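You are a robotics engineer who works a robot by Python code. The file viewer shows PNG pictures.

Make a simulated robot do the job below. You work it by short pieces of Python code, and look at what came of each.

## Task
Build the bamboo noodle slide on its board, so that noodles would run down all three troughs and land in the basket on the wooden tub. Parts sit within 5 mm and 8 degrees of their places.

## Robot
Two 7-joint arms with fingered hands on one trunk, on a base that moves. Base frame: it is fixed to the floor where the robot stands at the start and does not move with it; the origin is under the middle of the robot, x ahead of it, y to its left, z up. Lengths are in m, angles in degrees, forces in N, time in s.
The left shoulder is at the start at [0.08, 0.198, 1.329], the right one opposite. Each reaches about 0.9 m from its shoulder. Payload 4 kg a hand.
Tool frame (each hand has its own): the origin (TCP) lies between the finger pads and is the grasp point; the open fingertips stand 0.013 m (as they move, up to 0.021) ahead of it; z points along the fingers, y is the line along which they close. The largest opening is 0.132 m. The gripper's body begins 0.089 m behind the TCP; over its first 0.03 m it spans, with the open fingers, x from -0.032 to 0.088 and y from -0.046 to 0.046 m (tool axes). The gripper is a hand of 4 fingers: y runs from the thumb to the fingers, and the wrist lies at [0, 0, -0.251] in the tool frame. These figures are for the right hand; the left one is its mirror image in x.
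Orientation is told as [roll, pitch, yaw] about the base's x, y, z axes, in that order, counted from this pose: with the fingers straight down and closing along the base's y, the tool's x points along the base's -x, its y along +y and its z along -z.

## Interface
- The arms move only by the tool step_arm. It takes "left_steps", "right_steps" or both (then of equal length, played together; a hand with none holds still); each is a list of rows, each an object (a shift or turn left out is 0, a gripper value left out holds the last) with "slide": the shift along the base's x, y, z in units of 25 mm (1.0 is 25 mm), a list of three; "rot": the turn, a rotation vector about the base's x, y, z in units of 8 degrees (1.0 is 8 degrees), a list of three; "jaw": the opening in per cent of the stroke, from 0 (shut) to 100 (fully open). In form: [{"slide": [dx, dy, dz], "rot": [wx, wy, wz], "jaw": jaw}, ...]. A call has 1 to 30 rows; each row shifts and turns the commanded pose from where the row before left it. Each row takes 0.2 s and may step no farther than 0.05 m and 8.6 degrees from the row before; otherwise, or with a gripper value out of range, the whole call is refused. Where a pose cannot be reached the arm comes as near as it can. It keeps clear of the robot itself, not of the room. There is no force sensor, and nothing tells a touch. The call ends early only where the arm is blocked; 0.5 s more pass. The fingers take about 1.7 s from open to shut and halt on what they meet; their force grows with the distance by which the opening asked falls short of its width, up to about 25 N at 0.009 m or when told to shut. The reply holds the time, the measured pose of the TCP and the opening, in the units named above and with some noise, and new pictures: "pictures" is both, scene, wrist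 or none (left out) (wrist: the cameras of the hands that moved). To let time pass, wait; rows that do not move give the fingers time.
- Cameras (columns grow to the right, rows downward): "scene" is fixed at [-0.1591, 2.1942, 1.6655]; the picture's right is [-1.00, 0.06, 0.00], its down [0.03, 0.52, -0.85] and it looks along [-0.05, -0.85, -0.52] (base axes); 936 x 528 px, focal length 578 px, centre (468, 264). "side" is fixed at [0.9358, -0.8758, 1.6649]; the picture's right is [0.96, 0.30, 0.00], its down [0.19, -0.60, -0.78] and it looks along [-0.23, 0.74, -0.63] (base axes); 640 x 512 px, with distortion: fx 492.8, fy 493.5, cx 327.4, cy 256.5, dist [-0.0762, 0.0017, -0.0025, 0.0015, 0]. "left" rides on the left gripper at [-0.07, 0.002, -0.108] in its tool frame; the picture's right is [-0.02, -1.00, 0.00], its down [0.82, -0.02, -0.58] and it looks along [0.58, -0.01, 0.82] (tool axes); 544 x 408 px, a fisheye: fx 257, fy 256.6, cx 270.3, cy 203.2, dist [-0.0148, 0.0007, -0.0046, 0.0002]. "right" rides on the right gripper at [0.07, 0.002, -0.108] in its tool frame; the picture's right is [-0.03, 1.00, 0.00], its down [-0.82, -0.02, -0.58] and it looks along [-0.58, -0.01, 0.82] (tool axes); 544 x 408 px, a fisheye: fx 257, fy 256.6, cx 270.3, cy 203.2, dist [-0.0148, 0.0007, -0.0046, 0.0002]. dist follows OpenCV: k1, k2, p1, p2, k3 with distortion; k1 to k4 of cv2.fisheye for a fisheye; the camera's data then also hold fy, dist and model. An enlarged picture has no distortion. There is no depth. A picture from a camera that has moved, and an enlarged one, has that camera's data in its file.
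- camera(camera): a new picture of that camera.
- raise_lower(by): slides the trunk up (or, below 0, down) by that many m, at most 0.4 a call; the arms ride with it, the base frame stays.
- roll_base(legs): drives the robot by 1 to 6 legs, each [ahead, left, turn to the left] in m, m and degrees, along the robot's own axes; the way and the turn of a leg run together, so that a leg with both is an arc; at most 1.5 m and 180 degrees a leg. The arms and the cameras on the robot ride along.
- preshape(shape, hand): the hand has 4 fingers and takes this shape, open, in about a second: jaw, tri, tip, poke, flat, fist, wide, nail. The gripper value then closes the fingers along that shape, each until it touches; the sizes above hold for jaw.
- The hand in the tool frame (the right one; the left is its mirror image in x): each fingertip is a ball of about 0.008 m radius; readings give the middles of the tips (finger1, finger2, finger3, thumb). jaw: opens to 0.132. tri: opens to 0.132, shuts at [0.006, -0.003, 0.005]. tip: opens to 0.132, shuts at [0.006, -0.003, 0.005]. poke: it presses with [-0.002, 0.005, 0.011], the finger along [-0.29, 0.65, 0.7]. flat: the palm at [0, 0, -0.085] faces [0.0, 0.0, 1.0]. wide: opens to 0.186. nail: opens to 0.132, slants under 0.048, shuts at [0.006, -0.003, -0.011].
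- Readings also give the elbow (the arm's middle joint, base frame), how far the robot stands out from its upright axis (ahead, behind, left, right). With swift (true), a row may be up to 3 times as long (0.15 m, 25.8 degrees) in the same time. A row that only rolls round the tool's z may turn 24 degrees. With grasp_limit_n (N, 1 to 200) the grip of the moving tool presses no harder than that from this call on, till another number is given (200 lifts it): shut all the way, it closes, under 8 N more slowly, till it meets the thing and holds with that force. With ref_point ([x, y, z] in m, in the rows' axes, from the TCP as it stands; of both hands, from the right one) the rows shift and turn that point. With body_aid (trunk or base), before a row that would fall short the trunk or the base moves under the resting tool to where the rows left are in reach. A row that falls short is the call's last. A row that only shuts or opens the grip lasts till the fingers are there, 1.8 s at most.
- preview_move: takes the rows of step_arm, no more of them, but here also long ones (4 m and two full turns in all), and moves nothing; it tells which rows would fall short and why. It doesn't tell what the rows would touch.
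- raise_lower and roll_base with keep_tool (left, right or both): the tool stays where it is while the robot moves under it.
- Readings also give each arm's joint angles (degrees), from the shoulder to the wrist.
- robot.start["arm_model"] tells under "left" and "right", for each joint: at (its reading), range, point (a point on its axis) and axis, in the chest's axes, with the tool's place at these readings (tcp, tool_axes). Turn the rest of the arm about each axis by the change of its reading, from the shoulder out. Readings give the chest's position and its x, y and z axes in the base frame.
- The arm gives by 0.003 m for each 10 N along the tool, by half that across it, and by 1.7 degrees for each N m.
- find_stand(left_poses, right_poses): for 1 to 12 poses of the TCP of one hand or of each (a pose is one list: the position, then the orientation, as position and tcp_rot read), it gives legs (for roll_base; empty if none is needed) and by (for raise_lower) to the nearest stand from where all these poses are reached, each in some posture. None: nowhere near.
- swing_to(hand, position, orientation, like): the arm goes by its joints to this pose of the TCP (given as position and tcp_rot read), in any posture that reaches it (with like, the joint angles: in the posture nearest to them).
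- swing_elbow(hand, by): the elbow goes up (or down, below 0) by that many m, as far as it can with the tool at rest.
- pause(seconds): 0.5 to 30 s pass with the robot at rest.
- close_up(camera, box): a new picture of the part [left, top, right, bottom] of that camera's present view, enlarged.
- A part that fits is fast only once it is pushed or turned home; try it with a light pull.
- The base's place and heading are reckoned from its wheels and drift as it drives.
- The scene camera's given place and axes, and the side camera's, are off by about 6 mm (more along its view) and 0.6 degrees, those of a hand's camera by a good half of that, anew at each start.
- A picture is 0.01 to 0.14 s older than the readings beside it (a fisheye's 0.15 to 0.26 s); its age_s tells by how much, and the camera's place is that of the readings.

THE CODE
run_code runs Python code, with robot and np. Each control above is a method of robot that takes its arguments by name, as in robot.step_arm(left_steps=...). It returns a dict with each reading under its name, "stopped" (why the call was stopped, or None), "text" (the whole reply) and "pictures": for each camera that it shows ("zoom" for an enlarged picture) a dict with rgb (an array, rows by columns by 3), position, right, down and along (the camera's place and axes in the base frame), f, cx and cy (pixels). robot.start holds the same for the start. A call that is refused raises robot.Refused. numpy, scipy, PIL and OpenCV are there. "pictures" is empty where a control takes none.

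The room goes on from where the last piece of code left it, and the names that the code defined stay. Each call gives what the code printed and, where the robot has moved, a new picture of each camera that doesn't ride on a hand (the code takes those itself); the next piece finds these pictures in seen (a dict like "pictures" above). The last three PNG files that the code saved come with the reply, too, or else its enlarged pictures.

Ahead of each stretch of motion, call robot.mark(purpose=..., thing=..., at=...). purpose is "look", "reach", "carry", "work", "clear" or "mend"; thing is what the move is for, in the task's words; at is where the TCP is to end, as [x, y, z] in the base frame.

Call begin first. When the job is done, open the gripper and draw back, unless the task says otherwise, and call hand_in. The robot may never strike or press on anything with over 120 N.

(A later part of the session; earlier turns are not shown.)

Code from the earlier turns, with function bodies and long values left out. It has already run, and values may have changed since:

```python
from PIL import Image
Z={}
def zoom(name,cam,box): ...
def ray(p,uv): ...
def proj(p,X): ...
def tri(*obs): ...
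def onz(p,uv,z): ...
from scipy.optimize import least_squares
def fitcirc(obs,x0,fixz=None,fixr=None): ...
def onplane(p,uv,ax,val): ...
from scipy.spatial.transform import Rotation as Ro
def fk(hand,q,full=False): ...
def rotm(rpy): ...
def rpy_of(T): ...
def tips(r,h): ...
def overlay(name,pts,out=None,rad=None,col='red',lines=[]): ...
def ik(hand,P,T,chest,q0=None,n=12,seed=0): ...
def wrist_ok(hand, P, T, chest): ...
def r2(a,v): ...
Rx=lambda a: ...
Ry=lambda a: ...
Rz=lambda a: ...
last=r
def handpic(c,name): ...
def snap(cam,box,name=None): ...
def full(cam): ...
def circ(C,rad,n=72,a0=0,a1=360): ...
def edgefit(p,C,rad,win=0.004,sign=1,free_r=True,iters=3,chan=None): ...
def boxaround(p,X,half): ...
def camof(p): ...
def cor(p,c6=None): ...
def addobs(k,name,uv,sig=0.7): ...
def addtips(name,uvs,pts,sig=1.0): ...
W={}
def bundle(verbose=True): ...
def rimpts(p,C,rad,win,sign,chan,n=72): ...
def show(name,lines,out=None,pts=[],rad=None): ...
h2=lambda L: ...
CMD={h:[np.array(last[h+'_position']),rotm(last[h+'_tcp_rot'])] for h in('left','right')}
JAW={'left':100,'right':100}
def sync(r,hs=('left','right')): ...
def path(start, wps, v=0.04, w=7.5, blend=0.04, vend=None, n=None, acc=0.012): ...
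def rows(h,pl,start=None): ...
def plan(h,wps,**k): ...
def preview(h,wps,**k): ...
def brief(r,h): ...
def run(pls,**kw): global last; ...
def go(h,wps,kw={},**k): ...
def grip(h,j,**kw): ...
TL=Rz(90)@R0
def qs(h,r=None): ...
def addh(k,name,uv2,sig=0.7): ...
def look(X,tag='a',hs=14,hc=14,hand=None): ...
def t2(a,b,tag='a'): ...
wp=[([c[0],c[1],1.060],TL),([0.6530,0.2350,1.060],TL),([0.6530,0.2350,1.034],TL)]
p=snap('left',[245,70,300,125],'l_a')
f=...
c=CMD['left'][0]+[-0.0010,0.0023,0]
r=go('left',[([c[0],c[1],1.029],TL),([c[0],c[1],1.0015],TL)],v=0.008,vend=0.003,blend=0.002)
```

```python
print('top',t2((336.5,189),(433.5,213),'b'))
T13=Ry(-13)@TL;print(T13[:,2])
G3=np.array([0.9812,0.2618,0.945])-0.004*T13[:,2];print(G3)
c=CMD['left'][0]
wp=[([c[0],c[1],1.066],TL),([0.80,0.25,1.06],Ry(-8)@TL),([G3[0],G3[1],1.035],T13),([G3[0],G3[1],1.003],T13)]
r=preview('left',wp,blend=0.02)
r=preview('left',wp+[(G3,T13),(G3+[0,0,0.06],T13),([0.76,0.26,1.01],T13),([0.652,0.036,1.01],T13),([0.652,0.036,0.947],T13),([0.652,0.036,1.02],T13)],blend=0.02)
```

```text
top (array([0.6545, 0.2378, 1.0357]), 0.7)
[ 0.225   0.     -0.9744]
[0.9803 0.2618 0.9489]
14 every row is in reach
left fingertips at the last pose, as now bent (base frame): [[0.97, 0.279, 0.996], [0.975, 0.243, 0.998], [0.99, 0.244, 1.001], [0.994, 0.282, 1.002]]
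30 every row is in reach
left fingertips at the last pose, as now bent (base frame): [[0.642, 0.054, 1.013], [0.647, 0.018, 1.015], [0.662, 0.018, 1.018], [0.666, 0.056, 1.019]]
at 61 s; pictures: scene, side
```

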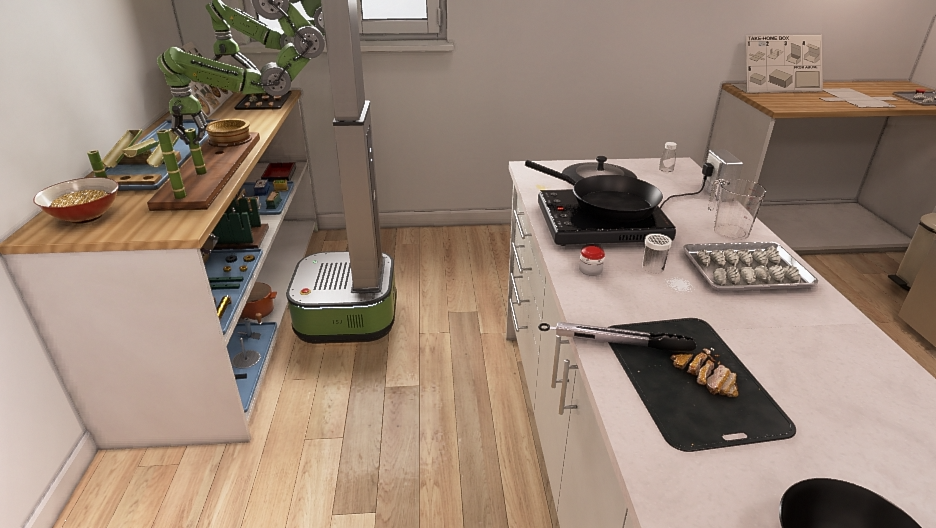

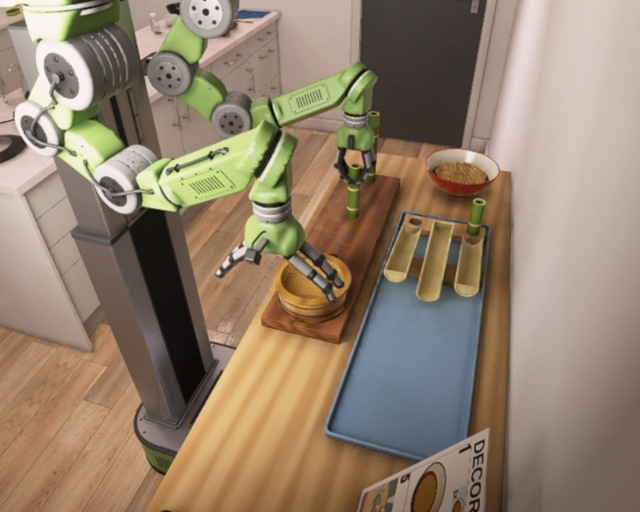

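```python
robot.mark(purpose='clear',thing='middle bamboo post',at=[0.652,0.237,1.066])
r=grip('left',42)
robot.mark(purpose='reach',thing='short bamboo post',at=[0.980,0.262,0.949])
r=go('left',wp,blend=0.02);print(r['left_fingertips'])
handpic('left','left5');Z['left5']['cam']='left';look([0.98,0.262,0.985],'a',hs=22,hc=20)
```

```text
t 62.5 left [0.6517, 0.2366, 1.0004] [0.1, 0.0, 90.1] gap 0.0554 q [18.5, -37.8, 72.4, 76.6, 122.5, 144.7, -76.1] chest 1.4256 elbow [0.3644, 0.1424, 1.1738] stopped None
   cmd [0.652  0.2373 1.0015] [ 0.  0. 90.]
t 65.8 left [0.9807, 0.263, 1.0038] [-13.0, 0.2, 90.0] gap 0.0553 q [12.5, 43.0, 20.1, 31.9, 152.6, 98.9, -42.8] chest 1.4271 elbow [0.6214, 0.1946, 1.2625] stopped None
   cmd [0.9803 0.2618 1.003 ] [-13.   0.  90.]
[[-0.0187, 0.0359, 0.0063], [0.0182, 0.0354, 0.0046], [0.0182, -0.0362, 0.0053], [-0.0187, -0.0363, 0.0052]]
at 66 s; pictures: scene, side, left5.png, s_a.png, c_a.png
```

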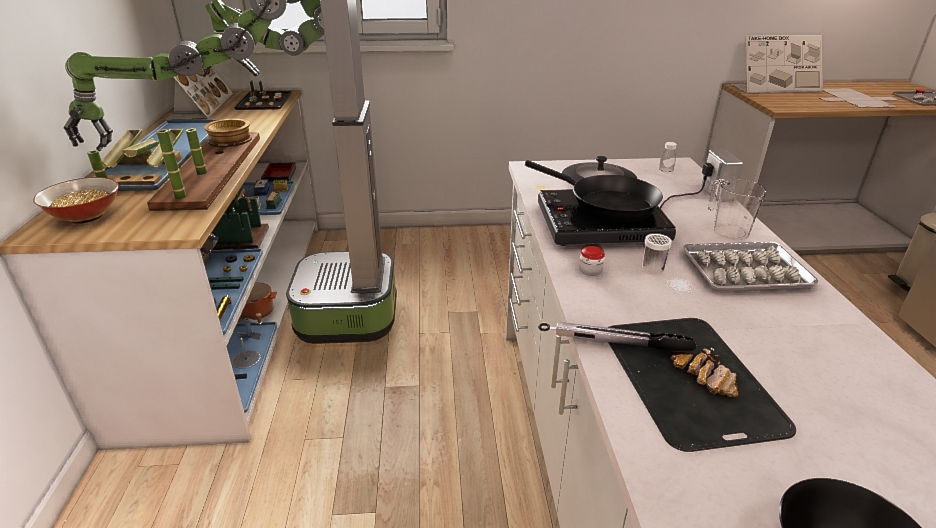

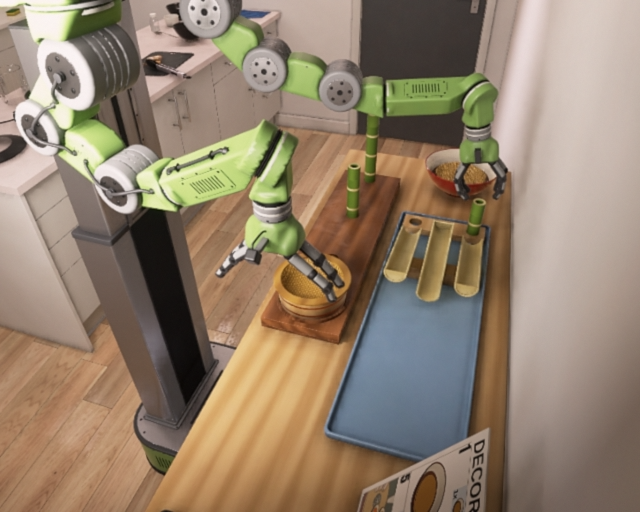

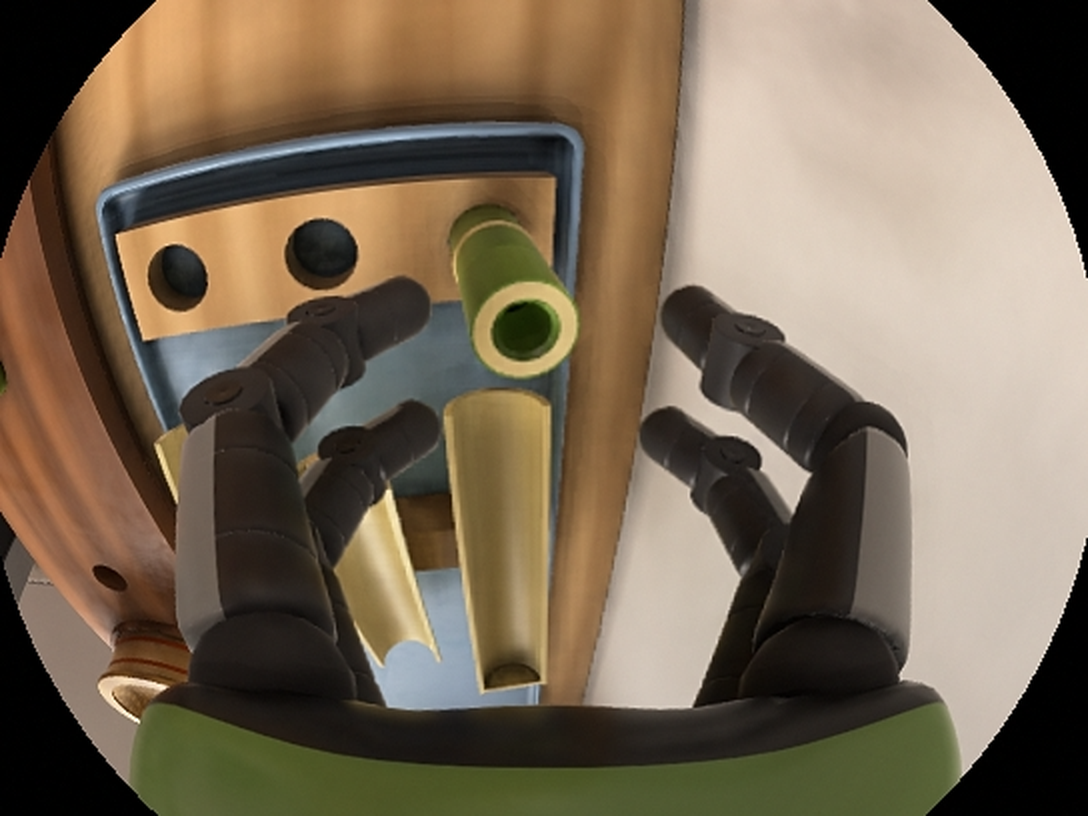

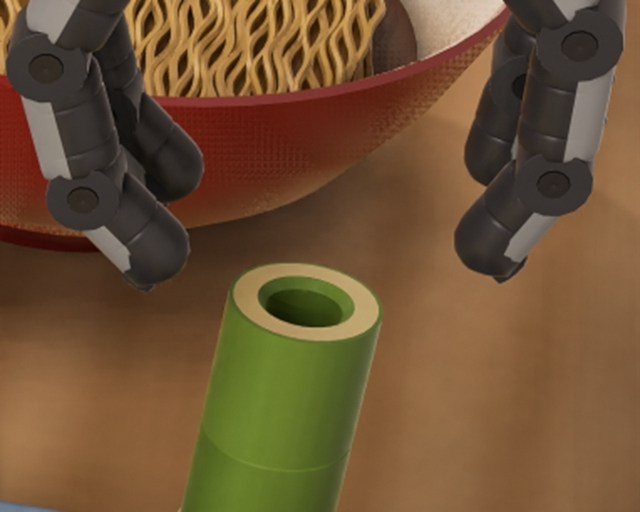

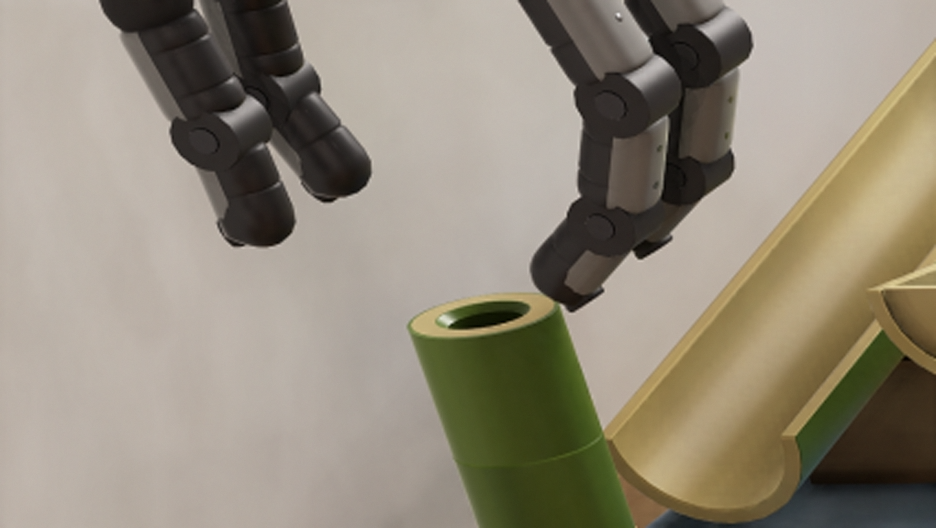

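```python
def onpl(p,uv,X0,n):
    o,d=ray(p,uv);return o+d*((np.array(X0)-o)@n)/(d@n)
p=cor('left5');X0=np.array(last['left_position'])+0.005*T13[:,2]
tp=np.array([onpl(p,np.array(u)/2,X0,T13[:,2]) for u in [(404,303),(416,423),(686,311),(662,429)]]);pp=onz(p,np.array((524.5,329))/2,0.9725);print(tp.mean(0),X0,pp,t2((306,302),(483,315)))
d=pp-tp.mean(0);c=CMD['left'][0]+[d[0]+0.0005,d[1],0];print(c)
if np.abs(d[:2]).max()<0.005:
    r=go('left',[([c[0],c[1],0.950],T13,35)],v=0.02)
    r=grip('left',0,grasp_limit_n=14);print(r['left_fingertips'])
    handpic('left','left5b');Z['left5b']['cam']='left';look([0.98,0.262,0.94],'a',hs=30,hc=26)
```

```text
[0.9818 0.2645 0.9989] [0.9818 0.263  0.9989] [0.9824 0.2629 0.9725] (array([0.9808, 0.2611, 0.9729]), 0.0)
[0.9814 0.2603 1.003 ]
t 67.1 left [0.98, 0.2584, 0.9488] [-13.0, 0.2, 90.0] gap 0.045 q [12.2, 48.1, 9.7, 27.7, 157.7, 86.6, -38.0] chest 1.4271 elbow [0.6282, 0.1943, 1.2561] stopped None
   cmd [0.9814 0.2603 0.95  ] [-13.   0.  90.]
t 68.8 left [0.9798, 0.2585, 0.9489] [-12.9, 0.2, 90.0] gap 0.0108 q [12.3, 48.1, 9.8, 27.7, 157.7, 86.6, -38.0] chest 1.4271 elbow [0.6282, 0.1943, 1.2561] stopped None
   cmd [0.9814 0.2603 0.95  ] [-13.   0.  90.]
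[[-0.0177, 0.0137, 0.0055], [0.0186, 0.0133, 0.0062], [0.0183, -0.0144, 0.0044], [-0.019, -0.0123, 0.0052]]
at 69 s; pictures: scene, side, left5b.png, s_a.png, c_a.png
```

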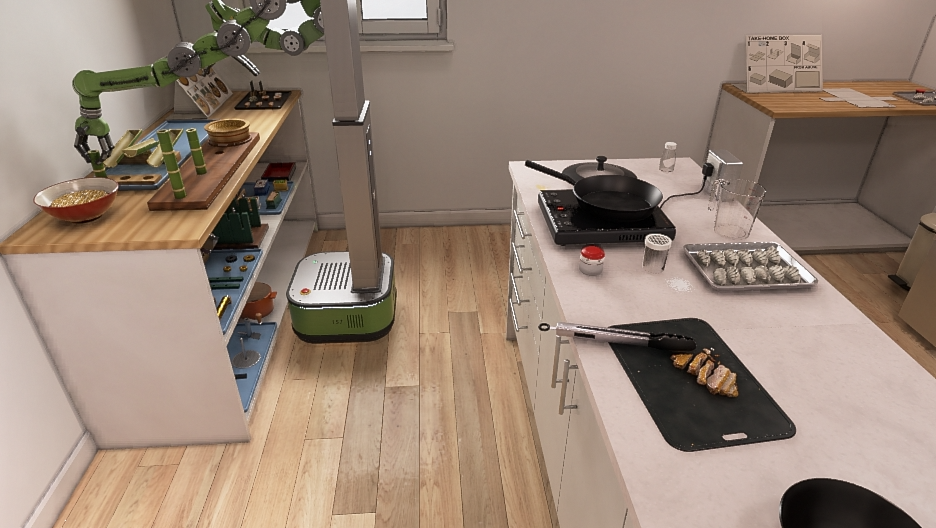

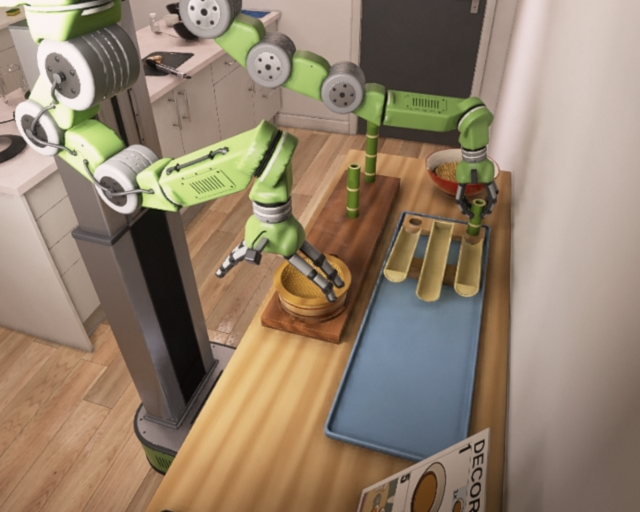

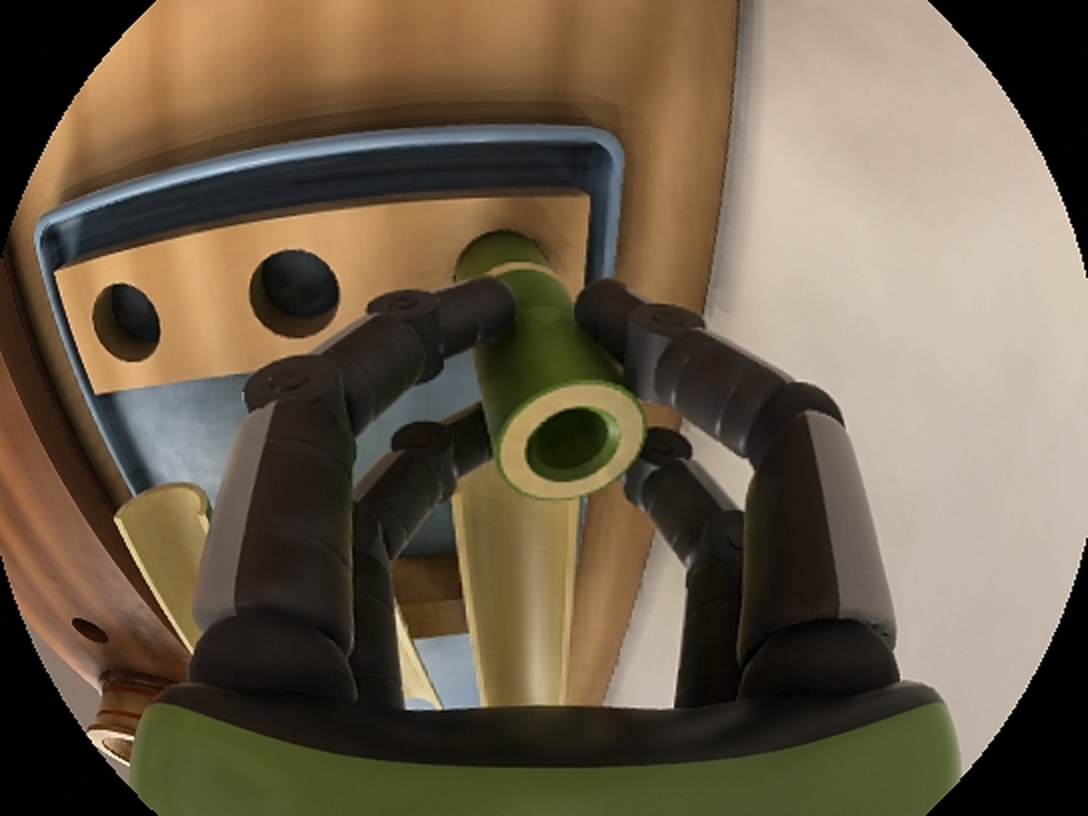

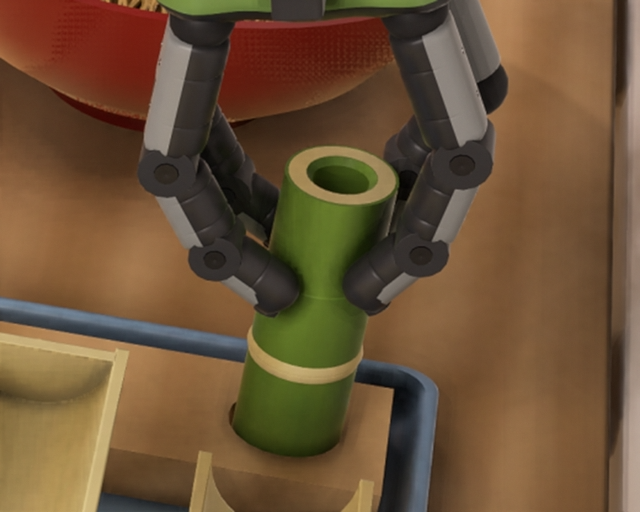

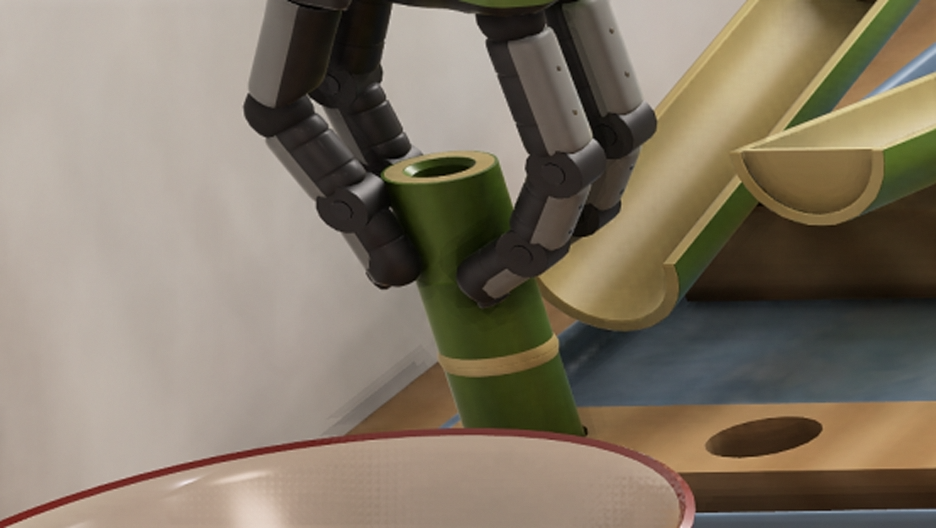

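```python
robot.mark(purpose='carry',thing='short bamboo post',at=[0.6515,0.0355,0.95])
c=CMD['left'][0]
wp=[([c[0]-0.0005,c[1],1.068],T13),([0.78,0.123,1.062],T13),([0.6513,0.0355,1.025],T13),([0.6513,0.0355,0.982],T13)]
pv=preview('left',wp,blend=0.03,v=0.032,acc=0.008)
if 'every row' in pv['text']:
    r=go('left',wp,blend=0.03,v=0.032,acc=0.008);print(r['left_fingertips'])
    look([0.652,0.0355,0.94],hs=28,hc=24)
    p=snap('left',[210,70,320,180],'l_a');Image.fromarray(p['rgb']).save('l_a.png')
```

```text
21 every row is in reach
left fingertips at the last pose, as now bent (base frame): [[0.638, 0.053, 0.973], [0.639, 0.017, 0.974], [0.666, 0.017, 0.98], [0.665, 0.054, 0.979]]
t 74.0 left [0.6503, 0.0346, 0.9824] [-13.0, 0.2, 90.0] gap 0.0107 q [-21.9, -37.6, 50.5, 100.7, 130.1, 127.0, -24.5] chest 1.4269 elbow [0.3184, 0.1444, 1.1372] stopped None
   cmd [0.6513 0.0355 0.982 ] [-13.   0.  90.]
[[-0.0179, 0.0111, 0.0042], [0.0175, 0.0126, 0.0039], [0.0182, -0.0118, 0.0038], [-0.0199, -0.0063, 0.0023]]
at 74 s; pictures: scene, side, s_a.png, c_a.png, l_a.png
```

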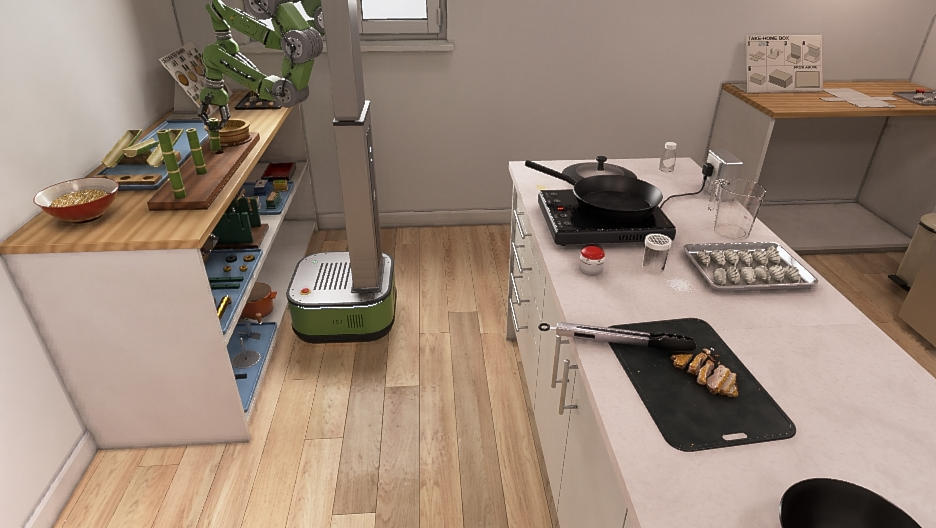

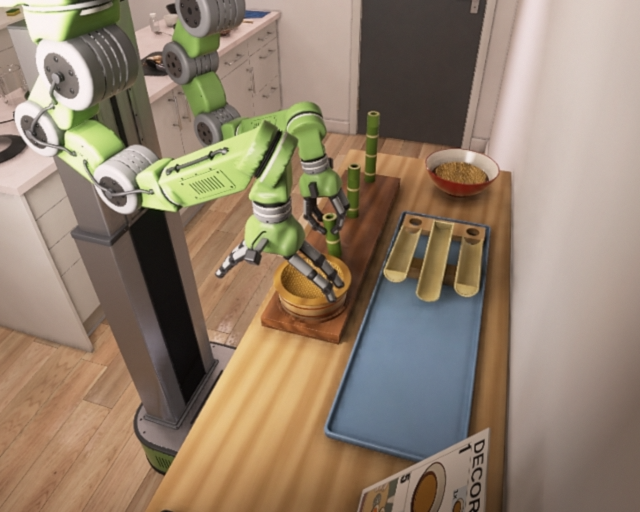

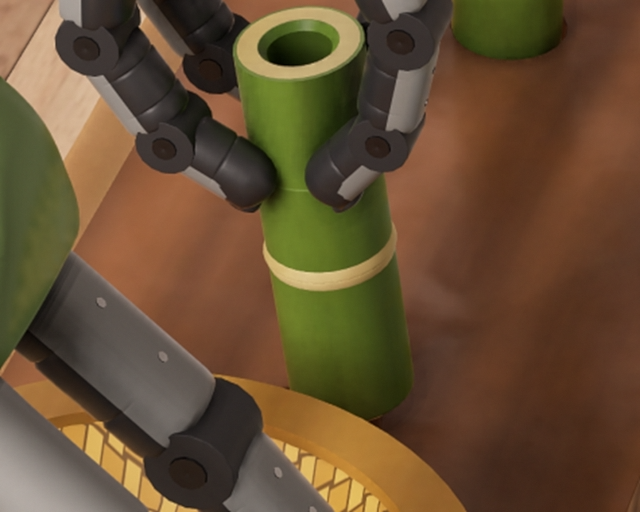

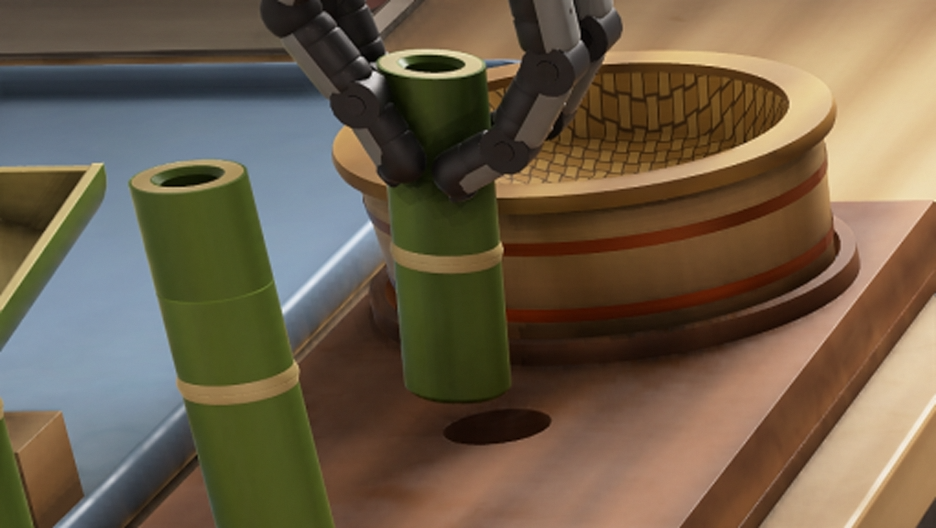

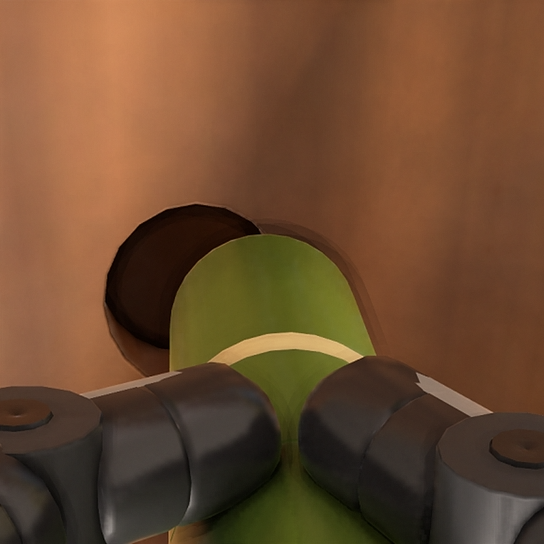

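```python
top,e1=t2((299,42),(431,65));ring,e2=t2((329.5,245),(446.5,253));foot,e3=t2((351,385),(458,383));print(top,e1,ring,e2,foot,e3)
ax=(top-foot)/np.linalg.norm(top-foot);print(ax,np.degrees(np.arccos(ax[2])),np.linalg.norm(top-foot),(top-ring)/np.linalg.norm(top-ring))
print('hole',onz(cor('c_a'),(497,426),0.882),W['h3'])
Rc=Ro.from_rotvec(np.cross(ax,[0,0,1])/np.linalg.norm(np.cross(ax,[0,0,1]))*np.arccos(ax[2])).as_matrix()
Pm=np.array(last['left_position']);off=Rc@(foot-Pm);print(off)
Tn=Rc@CMD['left'][1];print(rpy_of(Tn))
tgt=np.array([0.6525,0.0358,0.894])-off+(CMD['left'][0]-Pm);print(tgt)
```

```text
[0.648  0.0345 1.0081] 0.4 [0.6561 0.0361 0.9438] 0.7 [0.6623 0.0359 0.8977] 0.6
[-0.1289 -0.0127  0.9916] 7.4414159693267035 0.11132430876926809 [-0.1255 -0.0235  0.9918]
hole [0.6532 0.0357 0.882 ] [0.6525 0.0355 0.882 ]
[ 0.001   0.0003 -0.0855]
[-5.5941  0.7278 90.0471]
[0.6525 0.0364 0.9791]
at 74 s; pictures: none, as the robot has not moved
```

```python
robot.mark(purpose='carry',thing='short bamboo post',at=[0.652,0.036,0.946])
r=go('left',[(tgt,Tn)],v=0.01,w=2.5);print(r['left_fingertips'])
look([0.652,0.0355,0.94],hs=28,hc=24)
p=snap('left',[210,70,320,180],'l_a');Image.fromarray(p['rgb']).save('l_a.png')
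```

```text
t 75.1 left [0.6512, 0.0362, 0.9782] [-5.5, 0.7, 90.1] gap 0.0107 q [-19.0, -34.5, 55.8, 91.5, 127.0, 137.0, -33.1] chest 1.4269 elbow [0.3458, 0.1346, 1.1459] stopped None
   cmd [0.6525 0.0364 0.9791] [-5.6  0.7 90. ]
[[-0.0179, 0.0111, 0.0042], [0.0175, 0.0126, 0.0039], [0.0182, -0.0118, 0.0038], [-0.0199, -0.0063, 0.0023]]
at 75 s; pictures: scene, side, s_a.png, c_a.png, l_a.png
```

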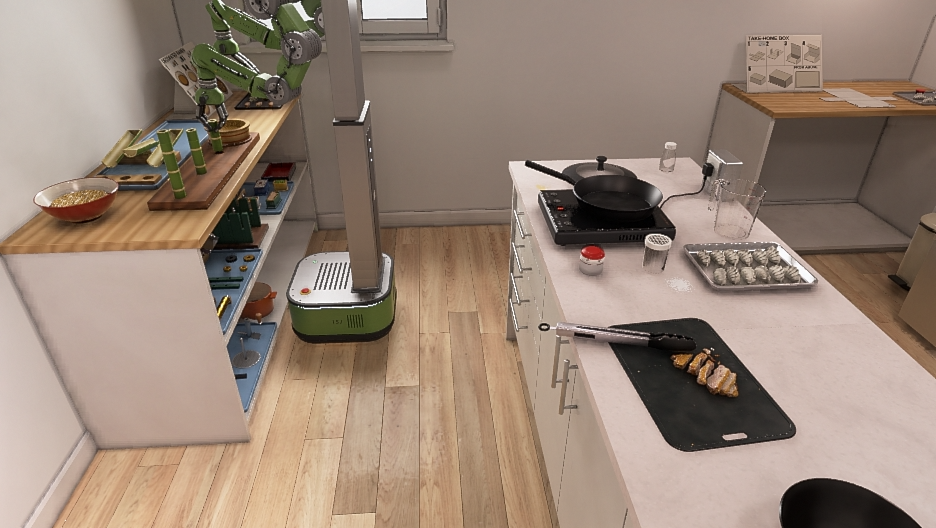

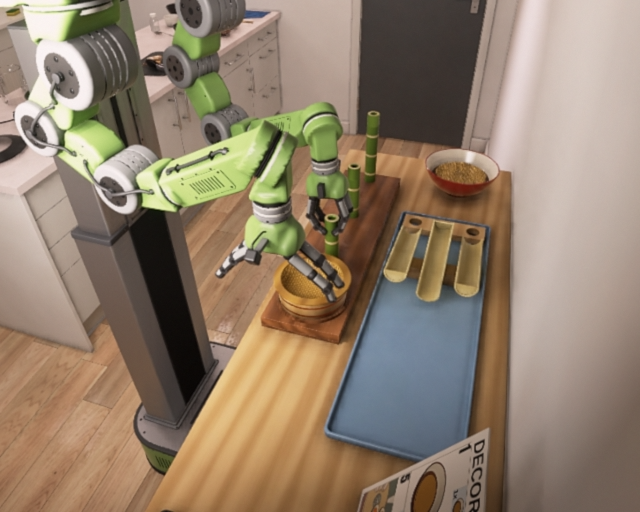

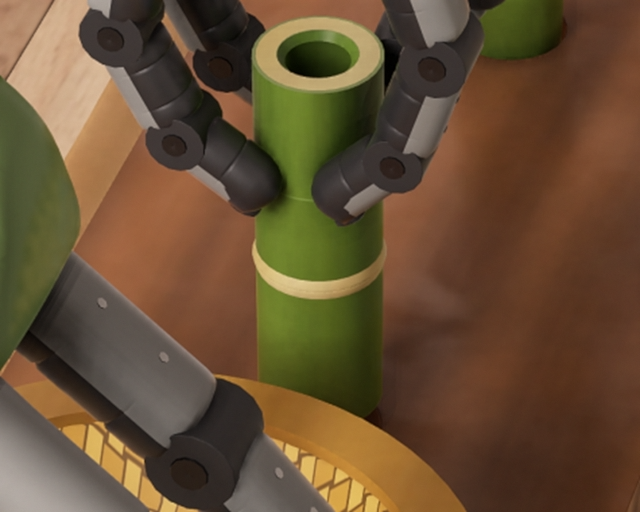

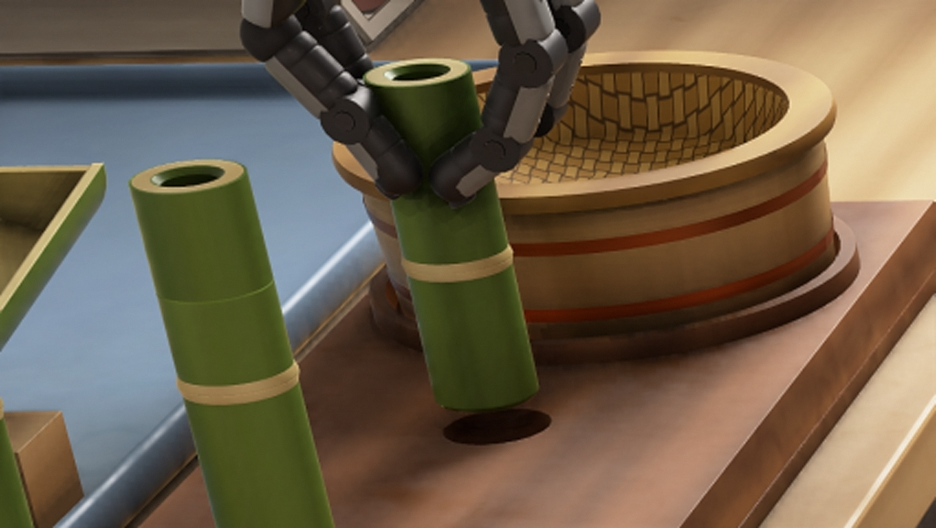

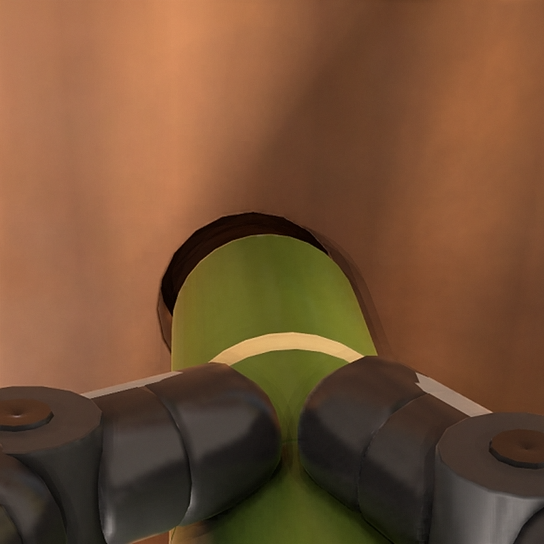

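```python
top,e1=t2((318,53),(417,73));ring,e2=t2((319.5,254),(457,260));foot=ring+(ring-top)/np.linalg.norm(ring-top)*0.0476;print(top,ring,foot)
print(onz(cor('c_a'),(486,391),foot[2]),onz(cor('c_a'),(497,426),0.882))
print('hand: hole',fitcirc([(cor('l_a'),[(160,295),(178,252),(220,217),(255,212),(290,219),(325,250),(163,335)])],[0.652,0.036,0.882,0.0175],fixz=0.882,fixr=0.0175))
print('hand: post',fitcirc([(cor('l_a'),[(175,305),(195,270),(230,243),(268,234),(305,242),(335,262)])],[0.652,0.036,0.882,0.0175],fixz=foot[2],fixr=0.016))
```

```text
[0.653  0.0348 1.0056] [0.6536 0.035  0.941 ] [0.6541 0.0352 0.8934]
[0.6556 0.0321 0.8934] [0.6532 0.0357 0.882 ]
hand: hole (array([0.6522, 0.0363, 0.882 , 0.0175]), array([ 0.6,  1.8, -1.1, -0.4, -1.1,  1.8, -0.8]))
hand: post (array([0.654 , 0.0372, 0.882 , 0.0175]), array([-3.1,  0.9,  1.5,  0.4, -0.1, -2.2]))
at 75 s; pictures: none, as the robot has not moved
```

```python
c=CMD['left'][0]+[-0.0012,0,0]
r=go('left',[([c[0],c[1],0.975],Tn),([c[0],c[1],0.9465],Tn)],v=0.008,vend=0.003,blend=0.002)
print(r['left_fingertips'])
look([0.652,0.0355,0.94],hs=28,hc=24)
```

```text
t 76.5 left [0.6514, 0.0364, 0.947] [-5.6, 0.7, 90.1] gap 0.0108 q [-18.9, -32.0, 49.1, 91.6, 132.0, 129.6, -28.0] chest 1.4254 elbow [0.3444, 0.1371, 1.1337] stopped None
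   cmd [0.6513 0.0364 0.9465] [-5.6  0.7 90. ]
[[-0.0179, 0.0111, 0.0042], [0.0175, 0.0126, 0.0039], [0.0175, -0.013, 0.0038], [-0.0199, -0.0063, 0.0023]]
at 77 s; pictures: scene, side, s_a.png, c_a.png
```

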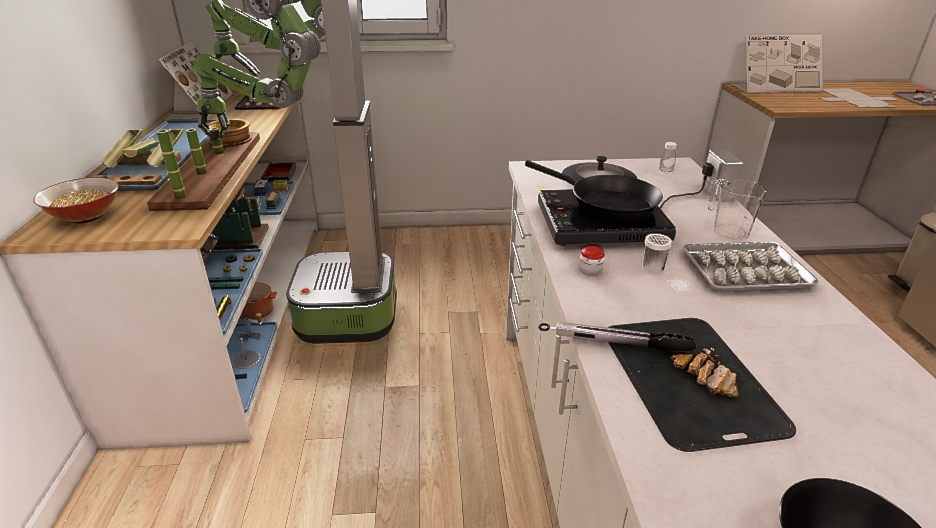

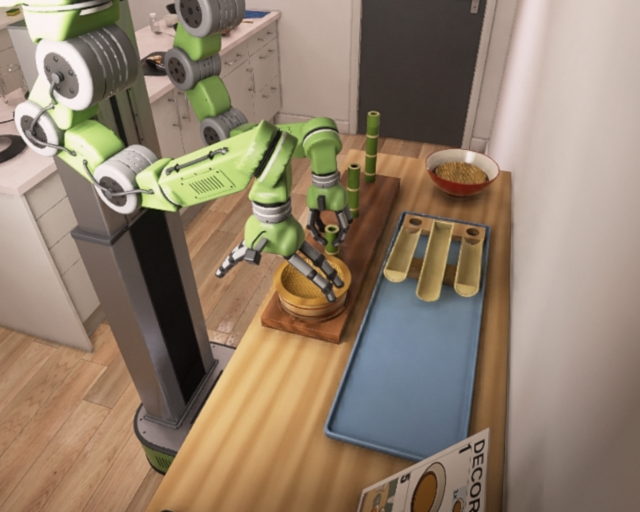

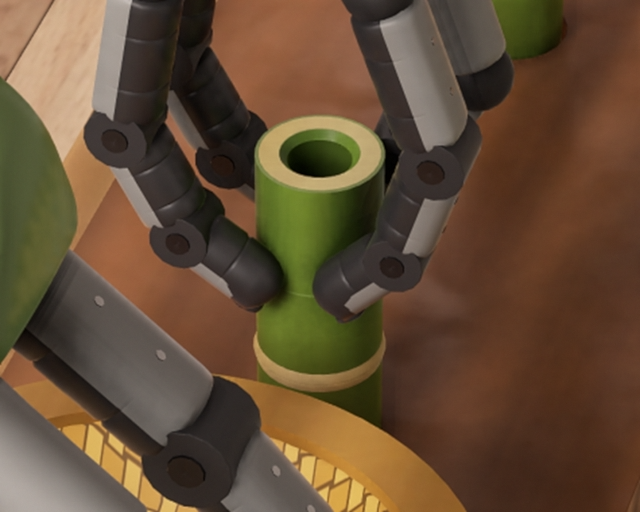

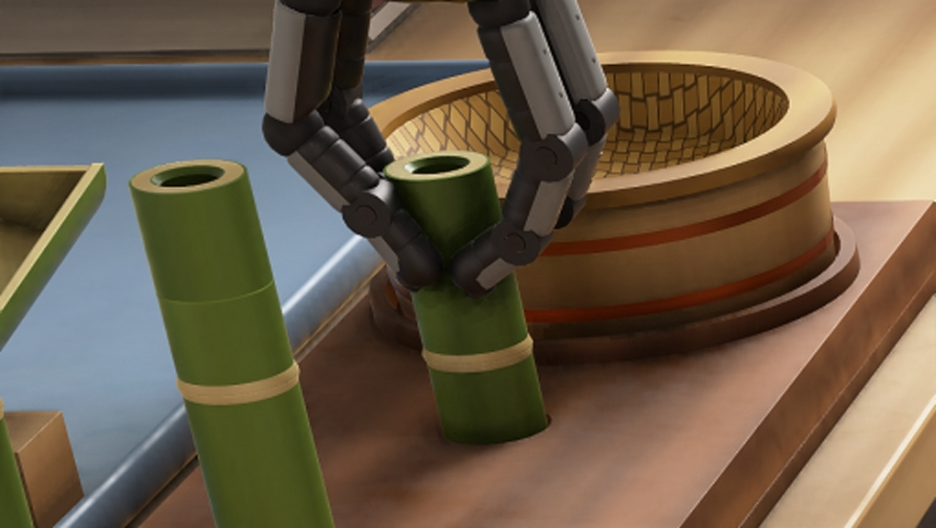

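```python
TOP3=t2((320,153),(436,166));print('top3',TOP3)
zoom('s_t2','side',[378,212,490,305]);zoom('c_t2','scene',[100,122,190,176]);zoom('c_t3','scene',[125,140,185,174])
```

```text
top3 (array([0.6535, 0.0353, 0.9738]), 0.5)
at 77 s; pictures: s_t2.png, c_t2.png, c_t3.png
```

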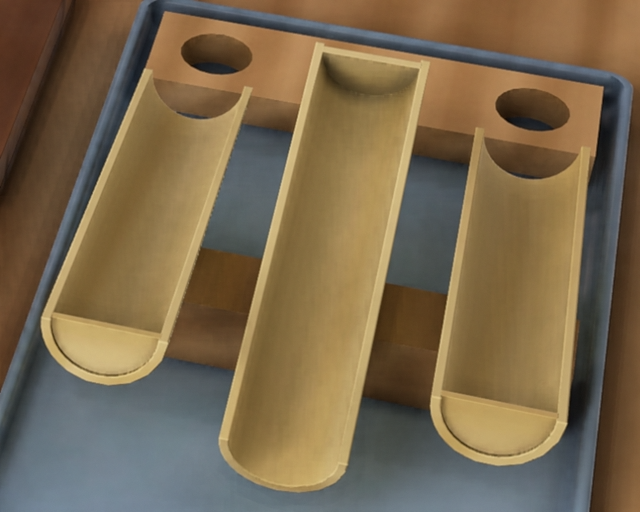

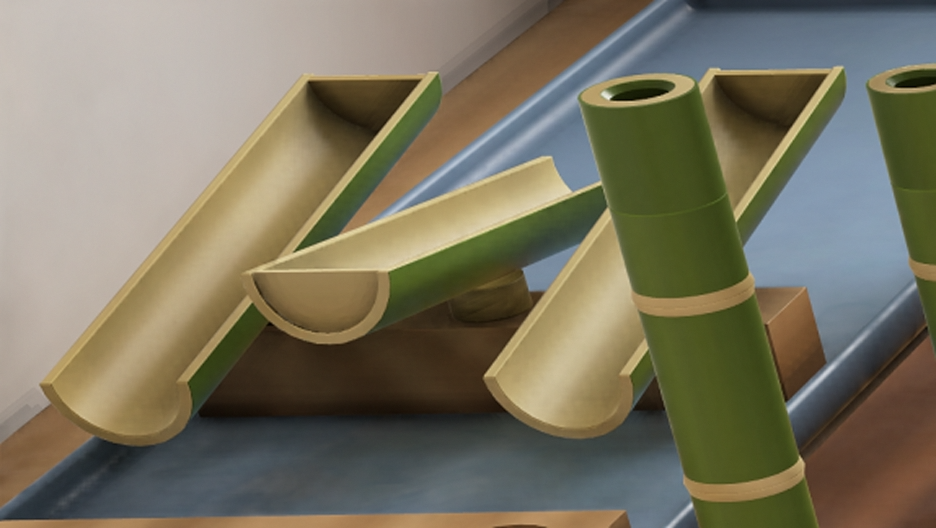

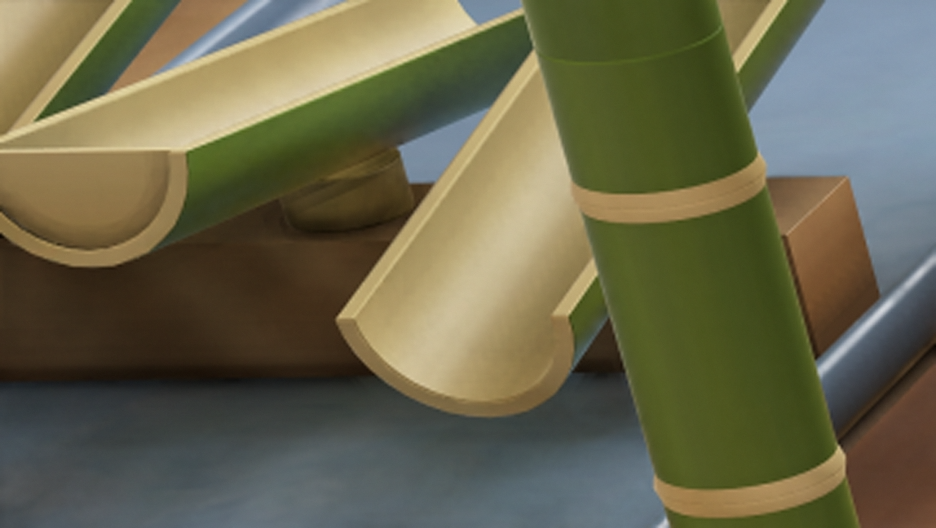

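```python
# trough frame: origin rim centre, x along the flow, y to the left of the flow, z rim normal
LT,WT=0.2405,0.0518
def tcorn(C,R):
    loc={'hiL':[-LT/2,WT/2,0],'hiR':[-LT/2,-WT/2,0],'loL':[LT/2,WT/2,0],'loR':[LT/2,-WT/2,0]}
    return {k:C+R@np.array(v) for k,v in loc.items()}
def tR(head,slope=9.0,roll=0):return Rz(head)@Ry(slope)@Rx(roll)
def fittr(obs,C0,R0_,prior=None):
    def res(x):
        R=Ro.from_rotvec(x[3:]).as_matrix()@R0_;cs=tcorn(x[:3],R);out=[]
        for k,p,uv in obs:
            p=cor(p);o,d=ray(p,uv);v=cs[k]-o;out.append((v-d*(v@d))*1000)
        return np.concatenate(out)
    f=least_squares(res,np.r_[C0,0,0,0],x_scale=0.001);R=Ro.from_rotvec(f.x[3:]).as_matrix()@R0_
    print('C',f.x[:3],'head,slope,roll',Ro.from_matrix(R).as_euler('ZYX',degrees=True).round(1),'res',np.linalg.norm(f.fun.reshape(-1,3),axis=1).round(1));return f.x[:3],R
TA=fittr([('hiL','s_t2',(41,318)),('hiR','s_t2',(168,343)),('loL','s_t2',(144,69)),('loR','s_t2',(252,88)),('hiL','c_t2',(843,67)),('hiR','c_t2',(709,69)),('loR','c_t2',(484,378)),('loL','c_t2',(632,376))],[0.825,0.07,0.93],tR(90))
TB=fittr([('hiR','s_t2',(316,43)),('hiL','s_t2',(430,62)),('loR','s_t2',(219,441)),('loL','s_t2',(347,465)),('hiL','c_t2',(243,274)),('hiR','c_t2',(388,272)),('loL','c_t2',(551,156))],[0.9,0.06,0.93],tR(-90))
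TC=fittr([('hiL','s_t2',(431,394)),('hiR','s_t2',(568,421)),('loL','s_t2',(476,128)),('loR','s_t2',(590,148)),('hiL','c_t2',(439,71)),('hiR','c_t2',(303,73)),('loR','c_t2',(40,385)),('loL','c_t2',(188,382))],[0.98,0.07,0.93],tR(90))
for z in (0.889,0.891,0.893):print(z,onz(cor('c_t3'),(352,212),z),onz(cor('c_t3'),(848,177),z),onz(cor('c_t3'),(785,236),z),onz(cor('s_t2'),(203,248),z),onz(cor('s_t2'),(385,283),z))
print(np.linalg.norm(onz(cor('c_t3'),(287,217),0.891)-onz(cor('c_t3'),(416,205),0.891)))
```

```text
C [0.8245 0.0708 0.9309] head,slope,roll [90.  9.  0.] res [0.4 0.4 0.3 0.3 0.6 0.4 0.4 0.3]
C [0.902  0.0614 0.9307] head,slope,roll [-90.4   8.9   0.2] res [0.1 0.2 1.1 1.1 0.6 0.5 1.9]
C [0.9801 0.0704 0.931 ] head,slope,roll [89.9  9.2  0.1] res [0.4 0.6 0.5 0.3 0.4 0.5 0.4 0.6]
0.889 [0.9087 0.054  0.889 ] [0.7991 0.0344 0.889 ] [0.7992 0.0748 0.889 ] [0.8465 0.0917 0.889 ] [0.9281 0.0914 0.889 ]
0.891 [0.9059 0.0595 0.891 ] [0.7966 0.04   0.891 ] [0.7967 0.0803 0.891 ] [0.8467 0.0893 0.891 ] [0.9282 0.0889 0.891 ]
0.893 [0.9031 0.065  0.893 ] [0.794  0.0456 0.893 ] [0.7942 0.0858 0.893 ] [0.8469 0.0868 0.893 ] [0.9282 0.0864 0.893 ]
0.02822311225660771
at 77 s; pictures: none, as the robot has not moved
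```

```python
def graspT(R,camlow=True):
    s=-1 if camlow else 1
    x=s*R[:,0];z=-R[:,2];return np.stack([x,np.cross(z,x),z],1)
TgC=graspT(TC[1]);GC=TC[0]+TC[1]@[-0.043,0,-0.001];print(GC,rpy_of(TgC))
c=CMD['left'][0]
JAW['left']=42
wp=[([c[0]-0.002,c[1],1.012],Tn),([0.80,0.032,1.07],Rx(-5)@Ry(-3)@TL,47),([GC[0]+0.0015,GC[1],1.128],TgC,48)]
pv=preview('left',wp,blend=0.025)
JAW['left']=0
print(wrist_ok('left',GC,TgC,np.array([0.2697,-0.0638,1.27])))
if 'every row' in pv['text']:
    robot.mark(purpose='clear',thing='short bamboo post',at=[0.650,0.036,1.012])
    r=grip('left',42)
    robot.mark(purpose='reach',thing='far bamboo trough',at=[float(a) for a in GC])
    r=go('left',wp,blend=0.025)
    r=robot.raise_lower(by=-0.155);last=r
    for h in CMD:CMD[h][0]=CMD[h][0]+[0,0,-0.155]
    brief(r,'left');brief(r,'right')
    handpic('left','left6');Z['left6']['cam']='left';zoom('s_a','side',[400,200,520,310]);zoom('c_a','scene',[85,110,185,176])
```

```text
[0.9801 0.0278 0.9369] [ 0.106   9.2236 89.9128]
14 every row is in reach
left fingertips at the last pose, as now bent (base frame): [[0.97, 0.045, 1.121], [0.969, 0.009, 1.126], [0.994, 0.009, 1.126], [0.987, 0.047, 1.122]]
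(79.0, 0.641)
t 77.6 left [0.6516, 0.0358, 0.946] [-5.5, 0.7, 90.1] gap 0.0562 q [-19.0, -32.0, 48.9, 91.6, 132.2, 129.3, -27.8] chest 1.4269 elbow [0.3444, 0.1371, 1.1337] stopped None
   cmd [0.6513 0.0364 0.9465] [-5.6  0.7 90. ]
t 81.7 left [0.9823, 0.0258, 1.1273] [0.1, 9.2, 89.8] gap 0.0627 q [-6.1, 69.0, 7.9, 22.4, 147.3, 121.8, -34.7] chest 1.426 elbow [0.6745, 0.0991, 1.3612] stopped None
   cmd [0.9816 0.0278 1.128 ] [ 0.1  9.2 89.9]
t 84.1 left [0.9816, 0.0275, 0.9725] [0.1, 9.2, 89.8] gap 0.0627 q [-6.1, 69.2, 6.9, 23.1, 147.5, 121.5, -34.5] chest 1.2762 elbow [0.6738, 0.1009, 1.2102] stopped None
   cmd [0.9816 0.0278 0.973 ] [ 0.1  9.2 89.9]
t 84.1 right [0.6583, -0.2965, 0.9293] [0.1, -0.2, 90.0] gap 0.1858 q [6.7, -47.7, 94.3, 70.6, 108.8, 160.8, -78.0] chest 1.2762 elbow [0.3736, -0.2629, 1.0732] stopped None
   cmd [ 0.6579 -0.2965  0.9321] [ 0.1 -0.2 90. ]
at 84 s; pictures: scene, side, left6.png, s_a.png, c_a.png
```

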